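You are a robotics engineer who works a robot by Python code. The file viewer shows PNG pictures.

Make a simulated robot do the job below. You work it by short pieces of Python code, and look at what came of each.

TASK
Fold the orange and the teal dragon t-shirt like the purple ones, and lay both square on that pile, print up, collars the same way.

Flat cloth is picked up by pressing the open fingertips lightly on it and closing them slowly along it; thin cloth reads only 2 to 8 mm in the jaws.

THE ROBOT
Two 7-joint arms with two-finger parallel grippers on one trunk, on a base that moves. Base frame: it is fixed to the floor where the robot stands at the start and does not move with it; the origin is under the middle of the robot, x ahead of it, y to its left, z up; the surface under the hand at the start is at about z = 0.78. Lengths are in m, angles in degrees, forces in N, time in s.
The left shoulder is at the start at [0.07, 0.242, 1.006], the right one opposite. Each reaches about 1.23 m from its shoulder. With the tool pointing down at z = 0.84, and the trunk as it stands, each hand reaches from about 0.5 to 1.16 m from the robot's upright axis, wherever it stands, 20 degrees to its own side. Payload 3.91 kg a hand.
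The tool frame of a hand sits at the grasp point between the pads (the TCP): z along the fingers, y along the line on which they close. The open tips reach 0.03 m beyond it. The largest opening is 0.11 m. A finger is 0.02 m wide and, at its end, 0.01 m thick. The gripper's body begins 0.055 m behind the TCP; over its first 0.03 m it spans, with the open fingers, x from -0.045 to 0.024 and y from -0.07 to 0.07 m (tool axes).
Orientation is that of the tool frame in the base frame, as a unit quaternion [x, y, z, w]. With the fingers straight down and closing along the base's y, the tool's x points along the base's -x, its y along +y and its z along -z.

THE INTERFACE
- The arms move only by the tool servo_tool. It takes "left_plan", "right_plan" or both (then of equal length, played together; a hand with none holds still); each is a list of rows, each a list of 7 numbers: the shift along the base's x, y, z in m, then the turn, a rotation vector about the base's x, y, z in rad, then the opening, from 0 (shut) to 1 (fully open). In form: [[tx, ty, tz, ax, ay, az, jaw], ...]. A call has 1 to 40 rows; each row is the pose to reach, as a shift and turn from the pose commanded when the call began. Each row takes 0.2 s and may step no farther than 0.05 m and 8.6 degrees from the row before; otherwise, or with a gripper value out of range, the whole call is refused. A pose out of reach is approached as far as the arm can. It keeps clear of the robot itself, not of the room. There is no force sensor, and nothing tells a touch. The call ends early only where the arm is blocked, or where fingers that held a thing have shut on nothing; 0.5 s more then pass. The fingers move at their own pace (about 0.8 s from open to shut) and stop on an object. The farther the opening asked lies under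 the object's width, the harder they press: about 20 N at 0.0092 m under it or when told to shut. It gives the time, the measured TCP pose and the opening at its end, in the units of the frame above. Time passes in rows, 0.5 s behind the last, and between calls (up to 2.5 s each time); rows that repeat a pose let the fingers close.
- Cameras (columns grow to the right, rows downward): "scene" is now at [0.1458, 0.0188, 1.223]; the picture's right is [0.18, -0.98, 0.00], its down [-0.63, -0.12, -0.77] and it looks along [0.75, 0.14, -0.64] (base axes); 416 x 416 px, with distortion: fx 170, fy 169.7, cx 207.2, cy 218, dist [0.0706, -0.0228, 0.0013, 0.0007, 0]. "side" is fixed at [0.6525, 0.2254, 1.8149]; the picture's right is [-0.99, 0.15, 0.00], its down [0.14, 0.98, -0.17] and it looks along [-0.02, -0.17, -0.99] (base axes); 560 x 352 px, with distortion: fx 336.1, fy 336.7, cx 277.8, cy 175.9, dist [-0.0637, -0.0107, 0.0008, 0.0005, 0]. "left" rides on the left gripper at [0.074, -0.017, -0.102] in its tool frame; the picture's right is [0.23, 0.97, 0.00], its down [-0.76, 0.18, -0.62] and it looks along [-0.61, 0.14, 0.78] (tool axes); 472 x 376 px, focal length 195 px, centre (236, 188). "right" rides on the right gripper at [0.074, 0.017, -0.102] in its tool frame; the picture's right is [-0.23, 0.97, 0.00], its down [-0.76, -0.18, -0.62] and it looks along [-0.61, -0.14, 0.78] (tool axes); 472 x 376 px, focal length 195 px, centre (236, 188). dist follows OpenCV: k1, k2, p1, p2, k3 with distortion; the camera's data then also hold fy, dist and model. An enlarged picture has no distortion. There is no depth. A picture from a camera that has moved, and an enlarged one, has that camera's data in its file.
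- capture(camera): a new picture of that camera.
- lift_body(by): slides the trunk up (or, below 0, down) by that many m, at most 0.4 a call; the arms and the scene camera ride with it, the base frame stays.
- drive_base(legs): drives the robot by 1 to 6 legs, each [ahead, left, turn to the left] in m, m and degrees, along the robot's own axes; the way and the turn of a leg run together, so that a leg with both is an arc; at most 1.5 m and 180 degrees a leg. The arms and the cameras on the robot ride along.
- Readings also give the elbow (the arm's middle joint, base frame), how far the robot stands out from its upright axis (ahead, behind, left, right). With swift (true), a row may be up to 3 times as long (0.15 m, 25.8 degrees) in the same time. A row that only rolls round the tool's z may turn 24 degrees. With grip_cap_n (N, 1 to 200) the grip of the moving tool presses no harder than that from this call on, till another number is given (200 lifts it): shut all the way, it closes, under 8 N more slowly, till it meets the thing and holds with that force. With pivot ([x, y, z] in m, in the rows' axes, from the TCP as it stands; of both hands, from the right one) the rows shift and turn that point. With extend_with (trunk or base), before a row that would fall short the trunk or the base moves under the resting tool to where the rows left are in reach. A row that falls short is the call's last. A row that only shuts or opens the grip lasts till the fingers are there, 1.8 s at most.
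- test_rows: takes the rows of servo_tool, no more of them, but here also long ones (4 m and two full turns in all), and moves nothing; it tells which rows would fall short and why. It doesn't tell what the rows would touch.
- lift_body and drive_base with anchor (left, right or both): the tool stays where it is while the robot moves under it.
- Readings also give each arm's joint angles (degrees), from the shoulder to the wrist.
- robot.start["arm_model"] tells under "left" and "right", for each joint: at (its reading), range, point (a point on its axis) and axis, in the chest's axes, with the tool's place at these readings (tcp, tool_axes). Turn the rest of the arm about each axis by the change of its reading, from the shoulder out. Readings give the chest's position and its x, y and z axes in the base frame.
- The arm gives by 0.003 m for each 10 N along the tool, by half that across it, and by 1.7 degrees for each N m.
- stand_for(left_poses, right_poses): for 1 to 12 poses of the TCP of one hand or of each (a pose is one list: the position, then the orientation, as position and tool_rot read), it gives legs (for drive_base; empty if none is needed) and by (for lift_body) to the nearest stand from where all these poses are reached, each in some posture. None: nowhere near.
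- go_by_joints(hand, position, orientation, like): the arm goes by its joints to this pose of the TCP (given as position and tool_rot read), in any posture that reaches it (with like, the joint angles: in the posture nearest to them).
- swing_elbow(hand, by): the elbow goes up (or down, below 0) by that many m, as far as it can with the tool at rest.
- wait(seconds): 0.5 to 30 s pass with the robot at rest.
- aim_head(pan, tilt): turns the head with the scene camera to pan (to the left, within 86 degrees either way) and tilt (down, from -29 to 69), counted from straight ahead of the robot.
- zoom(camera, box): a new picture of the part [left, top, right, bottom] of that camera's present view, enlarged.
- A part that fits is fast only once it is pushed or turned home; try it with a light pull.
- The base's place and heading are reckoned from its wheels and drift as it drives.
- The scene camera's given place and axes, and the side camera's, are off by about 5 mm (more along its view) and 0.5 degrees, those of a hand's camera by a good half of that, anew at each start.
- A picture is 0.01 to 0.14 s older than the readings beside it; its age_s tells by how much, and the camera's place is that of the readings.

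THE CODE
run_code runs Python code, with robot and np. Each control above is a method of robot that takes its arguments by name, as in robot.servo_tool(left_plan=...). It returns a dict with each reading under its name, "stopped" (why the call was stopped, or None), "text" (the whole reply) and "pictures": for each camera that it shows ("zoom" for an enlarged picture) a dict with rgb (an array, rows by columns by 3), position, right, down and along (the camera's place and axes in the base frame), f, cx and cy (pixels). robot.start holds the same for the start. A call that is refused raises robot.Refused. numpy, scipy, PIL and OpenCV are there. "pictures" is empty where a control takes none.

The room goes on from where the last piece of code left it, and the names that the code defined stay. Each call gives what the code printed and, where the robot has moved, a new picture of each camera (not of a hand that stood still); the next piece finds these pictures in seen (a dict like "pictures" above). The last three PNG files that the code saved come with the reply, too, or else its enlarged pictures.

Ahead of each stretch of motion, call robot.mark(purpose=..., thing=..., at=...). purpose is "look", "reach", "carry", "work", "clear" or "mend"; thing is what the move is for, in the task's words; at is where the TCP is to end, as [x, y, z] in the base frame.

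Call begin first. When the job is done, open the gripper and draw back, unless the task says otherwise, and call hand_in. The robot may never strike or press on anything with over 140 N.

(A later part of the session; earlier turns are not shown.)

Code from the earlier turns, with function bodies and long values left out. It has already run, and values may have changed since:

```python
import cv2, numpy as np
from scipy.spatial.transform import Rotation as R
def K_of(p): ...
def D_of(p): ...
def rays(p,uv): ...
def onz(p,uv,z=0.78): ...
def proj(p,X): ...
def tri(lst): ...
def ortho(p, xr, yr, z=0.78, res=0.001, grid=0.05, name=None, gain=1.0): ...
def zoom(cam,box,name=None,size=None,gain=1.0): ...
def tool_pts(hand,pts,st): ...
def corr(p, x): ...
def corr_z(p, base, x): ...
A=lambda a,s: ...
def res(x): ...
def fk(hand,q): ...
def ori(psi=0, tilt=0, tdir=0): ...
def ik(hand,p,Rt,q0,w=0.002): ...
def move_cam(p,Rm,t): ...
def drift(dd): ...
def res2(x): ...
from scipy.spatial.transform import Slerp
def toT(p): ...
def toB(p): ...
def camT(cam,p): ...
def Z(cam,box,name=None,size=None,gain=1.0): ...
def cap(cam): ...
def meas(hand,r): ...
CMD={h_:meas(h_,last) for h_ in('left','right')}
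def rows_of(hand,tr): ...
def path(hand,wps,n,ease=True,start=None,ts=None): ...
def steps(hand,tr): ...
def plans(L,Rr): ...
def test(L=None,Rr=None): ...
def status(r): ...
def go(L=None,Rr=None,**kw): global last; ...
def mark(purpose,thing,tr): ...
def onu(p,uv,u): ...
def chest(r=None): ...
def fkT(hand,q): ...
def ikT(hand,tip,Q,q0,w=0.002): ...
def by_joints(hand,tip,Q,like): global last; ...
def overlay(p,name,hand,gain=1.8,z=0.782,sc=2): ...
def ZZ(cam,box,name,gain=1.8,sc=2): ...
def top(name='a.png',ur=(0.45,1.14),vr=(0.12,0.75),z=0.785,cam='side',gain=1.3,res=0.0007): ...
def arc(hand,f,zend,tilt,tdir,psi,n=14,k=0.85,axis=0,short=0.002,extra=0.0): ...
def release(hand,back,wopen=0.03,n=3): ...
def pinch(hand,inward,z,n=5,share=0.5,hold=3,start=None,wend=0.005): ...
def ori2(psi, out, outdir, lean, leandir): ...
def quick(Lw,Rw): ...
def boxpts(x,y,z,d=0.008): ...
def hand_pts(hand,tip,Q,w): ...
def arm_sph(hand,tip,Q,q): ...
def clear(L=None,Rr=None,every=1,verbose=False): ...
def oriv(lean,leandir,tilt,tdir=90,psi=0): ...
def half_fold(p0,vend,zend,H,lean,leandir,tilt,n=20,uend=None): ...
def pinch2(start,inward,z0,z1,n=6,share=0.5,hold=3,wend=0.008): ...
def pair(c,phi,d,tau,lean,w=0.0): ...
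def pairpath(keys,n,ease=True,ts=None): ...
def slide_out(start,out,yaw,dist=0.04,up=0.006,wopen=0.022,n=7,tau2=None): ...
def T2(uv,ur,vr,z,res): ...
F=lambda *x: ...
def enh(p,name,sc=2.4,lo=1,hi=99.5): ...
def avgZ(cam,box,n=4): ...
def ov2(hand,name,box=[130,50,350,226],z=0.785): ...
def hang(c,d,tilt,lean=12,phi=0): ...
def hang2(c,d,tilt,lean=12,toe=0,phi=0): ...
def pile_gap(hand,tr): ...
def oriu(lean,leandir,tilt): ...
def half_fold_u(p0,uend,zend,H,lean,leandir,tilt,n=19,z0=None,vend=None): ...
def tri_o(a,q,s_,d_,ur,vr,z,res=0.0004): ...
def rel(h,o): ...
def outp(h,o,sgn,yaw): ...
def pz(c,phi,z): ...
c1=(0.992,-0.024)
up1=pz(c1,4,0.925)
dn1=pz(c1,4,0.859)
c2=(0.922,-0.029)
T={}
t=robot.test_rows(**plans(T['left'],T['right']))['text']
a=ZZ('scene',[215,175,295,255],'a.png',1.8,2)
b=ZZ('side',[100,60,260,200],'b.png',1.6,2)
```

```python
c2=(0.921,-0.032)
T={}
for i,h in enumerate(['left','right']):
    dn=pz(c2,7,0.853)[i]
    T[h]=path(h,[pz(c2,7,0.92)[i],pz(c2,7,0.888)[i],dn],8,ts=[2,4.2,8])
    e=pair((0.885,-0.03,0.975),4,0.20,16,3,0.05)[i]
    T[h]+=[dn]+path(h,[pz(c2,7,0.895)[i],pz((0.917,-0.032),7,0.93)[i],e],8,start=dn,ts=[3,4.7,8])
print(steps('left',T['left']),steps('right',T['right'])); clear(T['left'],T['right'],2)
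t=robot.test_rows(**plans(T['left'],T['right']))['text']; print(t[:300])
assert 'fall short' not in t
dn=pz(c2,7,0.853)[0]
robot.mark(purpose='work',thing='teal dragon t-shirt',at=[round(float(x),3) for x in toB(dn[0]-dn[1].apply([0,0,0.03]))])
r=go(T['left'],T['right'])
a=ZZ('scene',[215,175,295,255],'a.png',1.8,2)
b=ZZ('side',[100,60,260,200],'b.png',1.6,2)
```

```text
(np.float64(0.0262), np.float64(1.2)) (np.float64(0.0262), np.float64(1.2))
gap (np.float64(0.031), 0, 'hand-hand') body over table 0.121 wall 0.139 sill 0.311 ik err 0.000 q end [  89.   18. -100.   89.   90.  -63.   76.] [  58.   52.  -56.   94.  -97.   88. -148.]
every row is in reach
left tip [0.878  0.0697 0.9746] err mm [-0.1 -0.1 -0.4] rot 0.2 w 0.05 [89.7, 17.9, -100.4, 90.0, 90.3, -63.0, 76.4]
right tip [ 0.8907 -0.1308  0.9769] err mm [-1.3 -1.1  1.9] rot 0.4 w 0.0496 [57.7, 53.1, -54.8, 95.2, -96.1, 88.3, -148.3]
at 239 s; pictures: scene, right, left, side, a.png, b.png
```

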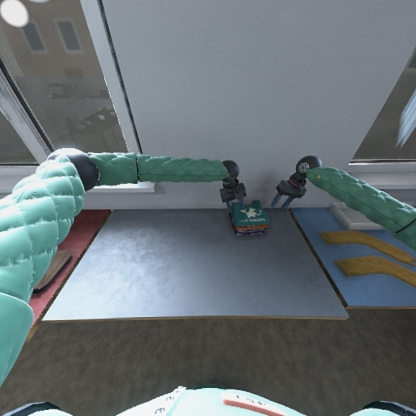

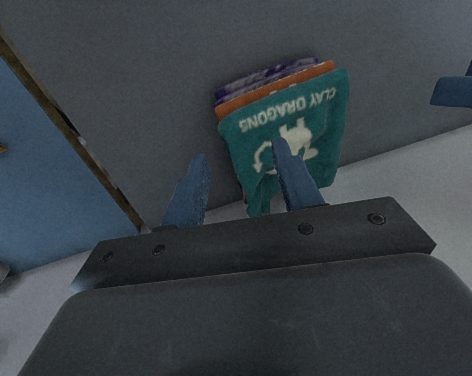

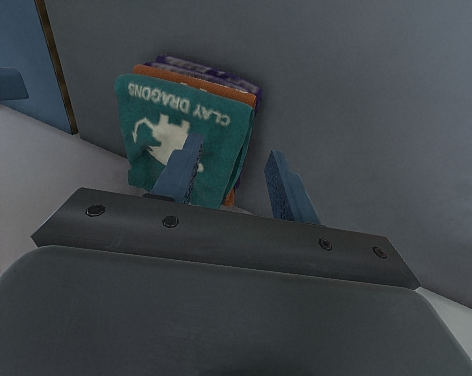

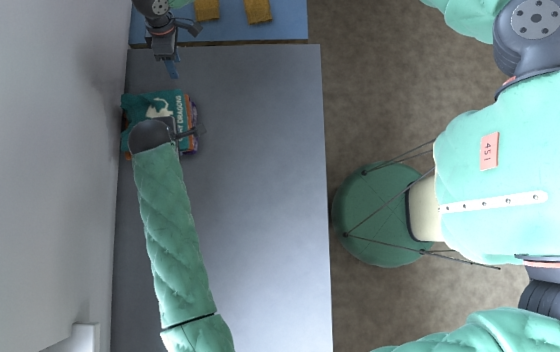

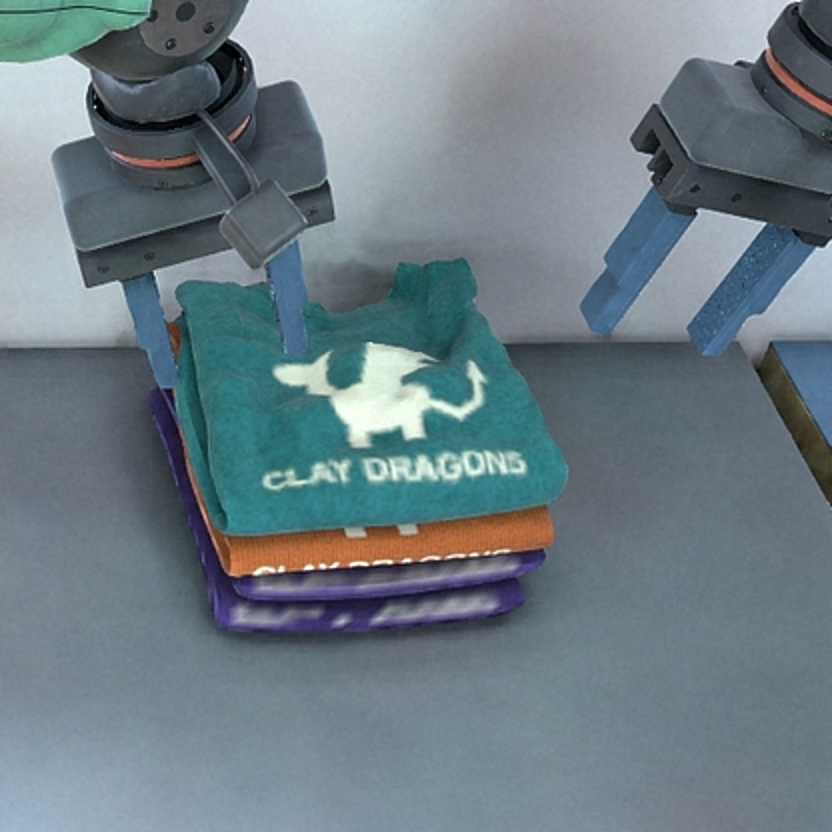

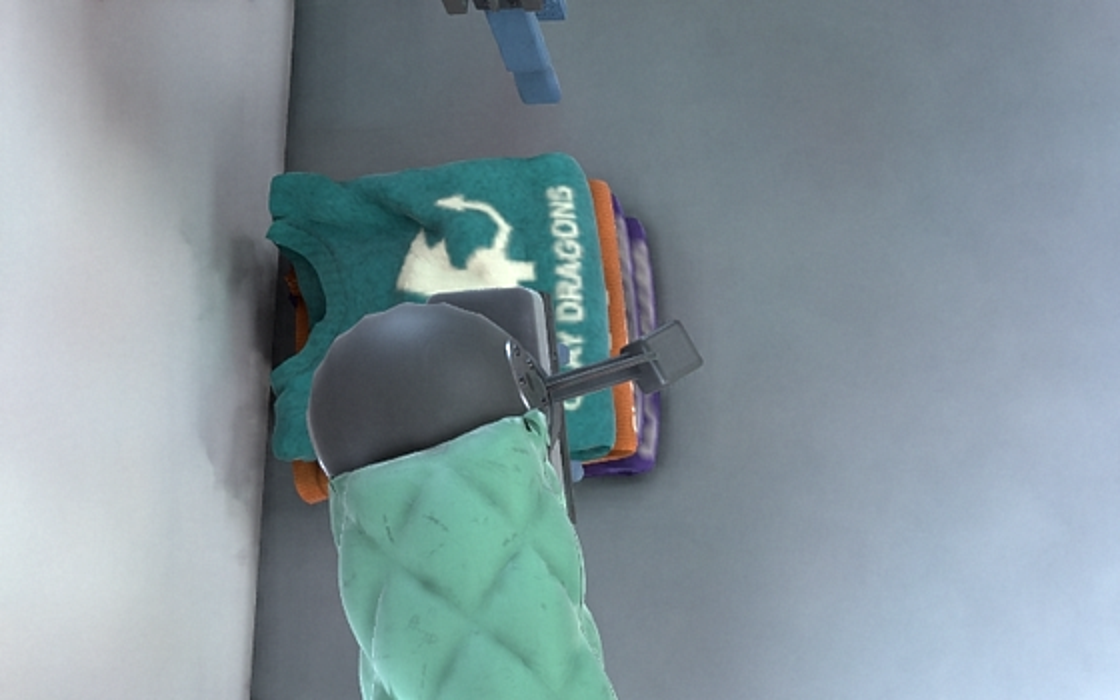

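```python
for n,p1,p2 in [('tealL',(228,531),(612,447)),('tealR',(565,490),(575,160)),('orL',(230,574),(635,455)),('orR',(552,541),(607,185)),('S',(522,462),(562,190)),('colR',(399,262),(267,236)),('shR',(466,260),(273,177)),('footR',(415,438),(534,270)),('tail',(469,360),(437,203)),('wing',(367,343),(398,288)),('tailbot',(460,415),(508,228))]:
    X,e=tri([(a,A(p1,2)),(b,A(p2,2))]); print(n,X,np.round(e,1).ravel())
l=ZZ('left',[70,30,300,214],'a.png',2.2,2); r_=ZZ('right',[170,40,400,224],'b.png',2.6,2)
```

```text
tealL [0.8782 0.0584 0.8544] [ 0.4 -0.1  0.   0.3]
tealR [ 0.906  -0.125   0.8555] [ 0.5 -0.1  0.   0.4]
orL [0.8707 0.0564 0.8295] [-0.4  0.1 -0.  -0.3]
orR [ 0.8928 -0.1199  0.8301] [-0.1  0.  -0.  -0. ]
S [ 0.9076 -0.0978  0.8746] [-0.  0. -0. -0.]
colR [ 1.084  -0.0697  0.8756] [ 1.1 -0.3  0.1  1.1]
shR [ 1.0817 -0.1076  0.8779] [ 0. -0.  0.  0.]
footR [ 0.9207 -0.0439  0.8806] [ 0.8 -0.2  0.   0.7]
tail [ 0.9784 -0.0848  0.8862] [ 0.8 -0.2  0.   0.8]
wing [ 1.0016 -0.034   0.8801] [ 1.  -0.2  0.1  0.9]
tailbot [ 0.9367 -0.0705  0.8823] [ 0.3 -0.1  0.   0.3]
at 239 s; pictures: a.png, b.png
```

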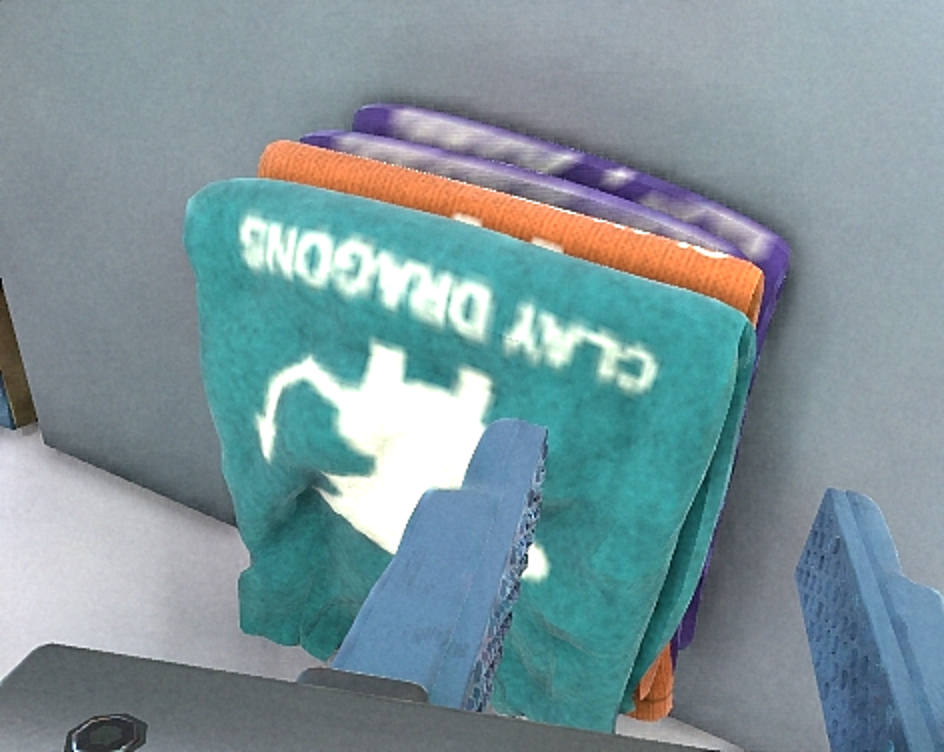

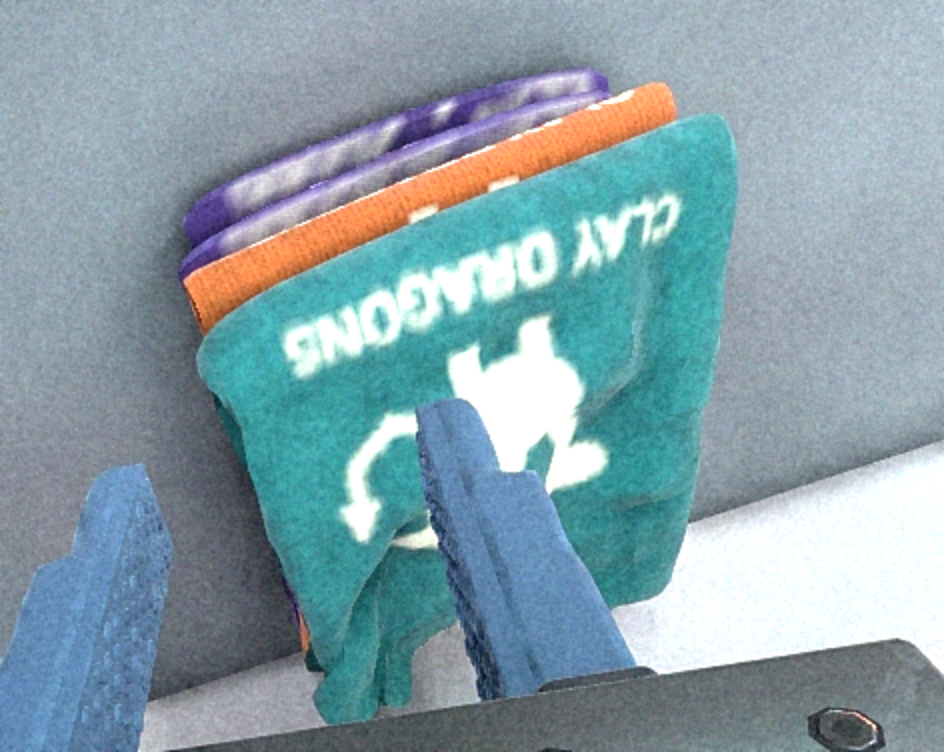

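```python
L5=path('left',[(np.array([0.74,0.30,1.0]),ori2(0,8,-90,10,0),0.11)],10)
R5=path('right',[(np.array([0.75,-0.17,1.01]),R.from_euler('z',-4,degrees=True)*ori2(0,8,90,14,0),0.11)],10)
print(steps('left',L5),steps('right',R5)); clear(L5,R5,3)
t=robot.test_rows(**plans(L5,R5))['text']; print(t[:300])
assert 'fall short' not in t
mark('clear','teal dragon t-shirt',L5)
r=go(L5,R5)
a=ZZ('scene',[215,175,295,255],'a.png',1.8,2)
b=ZZ('side',[100,60,260,200],'b.png',1.6,2)
top('c.png',vr=(-0.2,0.12),ur=(0.82,1.14),z=0.87,res=0.0004,gain=1.8)
```

```text
(np.float64(0.0356), np.float64(1.4)) (np.float64(0.0208), np.float64(2.2))
gap (np.float64(0.143), 0, 'hand-hand') body over table 0.228 wall 0.199 sill 0.351 ik err 0.000 q end [  96.   43. -107.  121.   79.  -67.   81.] [  51.   70.  -53.  121. -107.   81. -129.]
every row is in reach
left tip [0.7403 0.2999 1.0005] err mm [ 0.3 -0.1  0.5] rot 0.2 w 0.1102 [97.1, 43.0, -107.1, 121.9, 78.8, -67.1, 82.1]
right tip [ 0.7499 -0.1709  1.0117] err mm [-0.1 -0.9  1.7] rot 0.3 w 0.1102 [51.1, 70.8, -52.8, 121.6, -106.4, 80.5, -128.6]
at 242 s; pictures: scene, right, left, side, a.png, b.png, c.png
```

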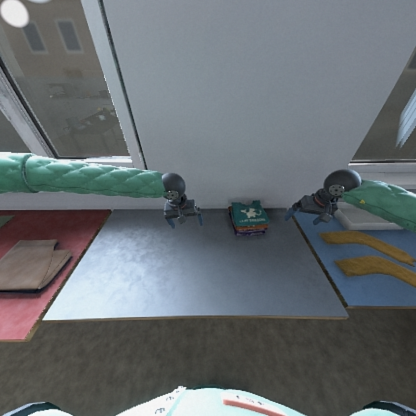

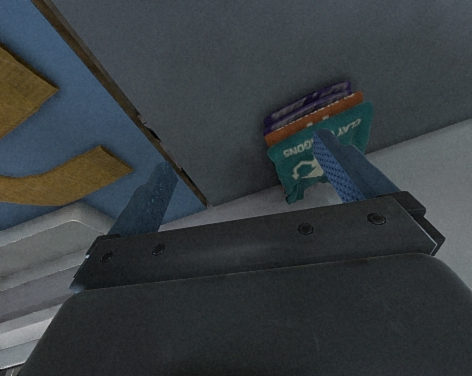

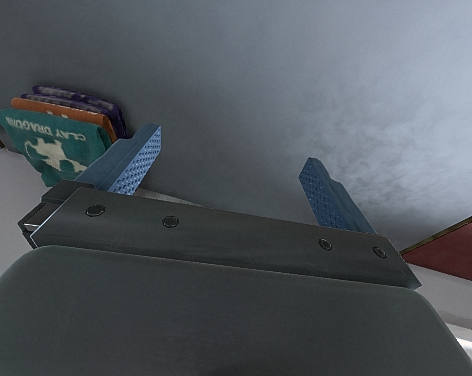

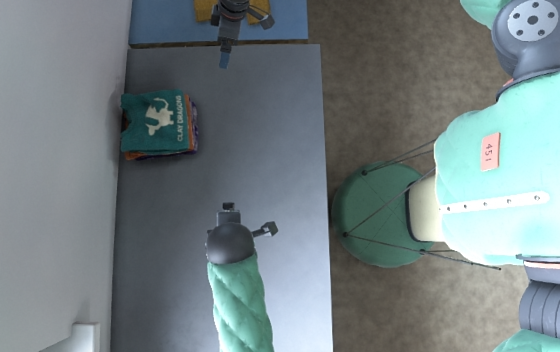

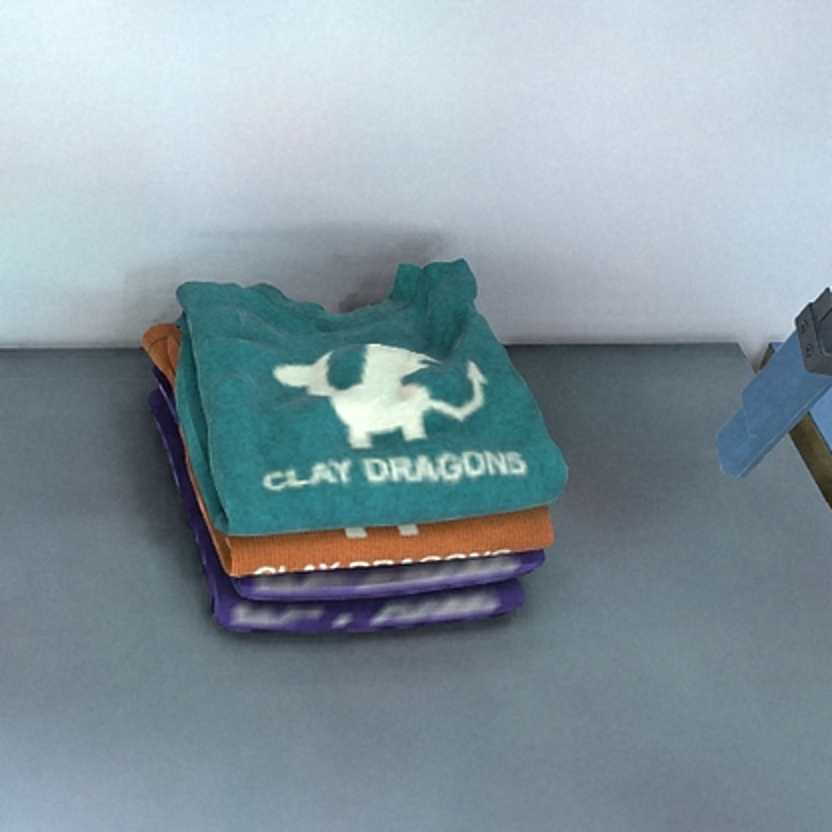

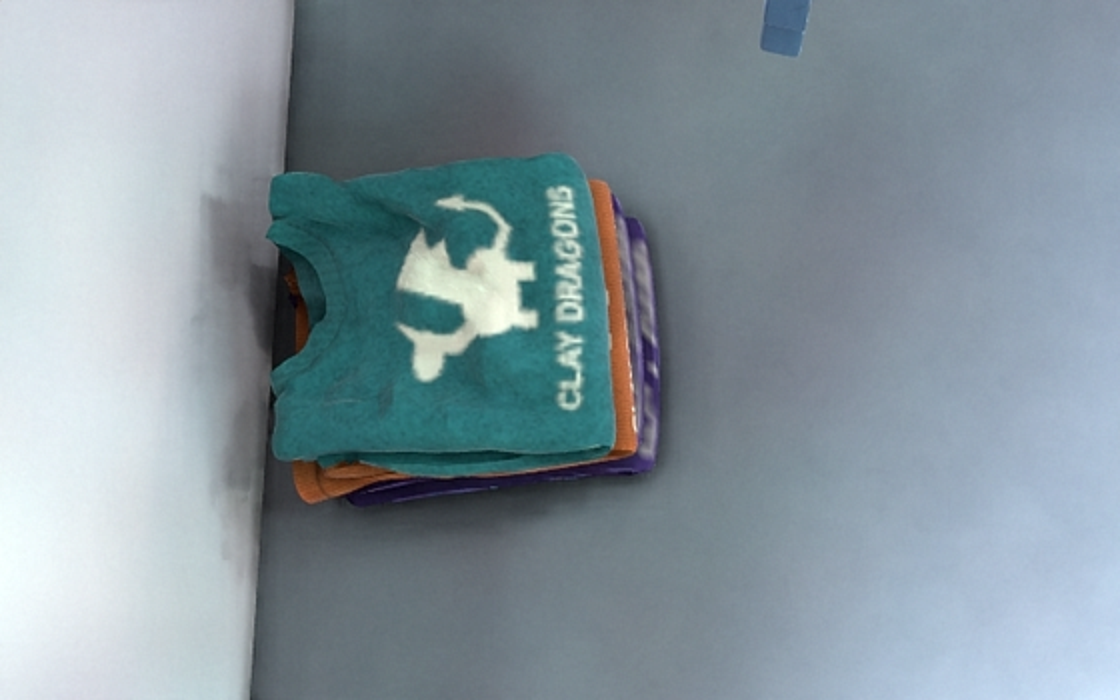

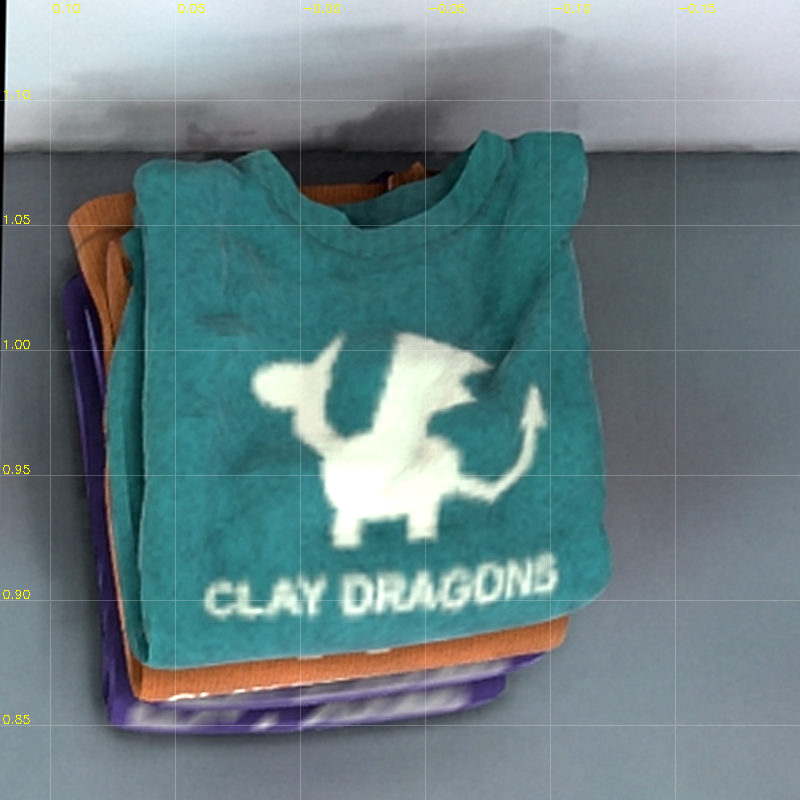

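Request:
hand_in()

```text
Handed in.
```

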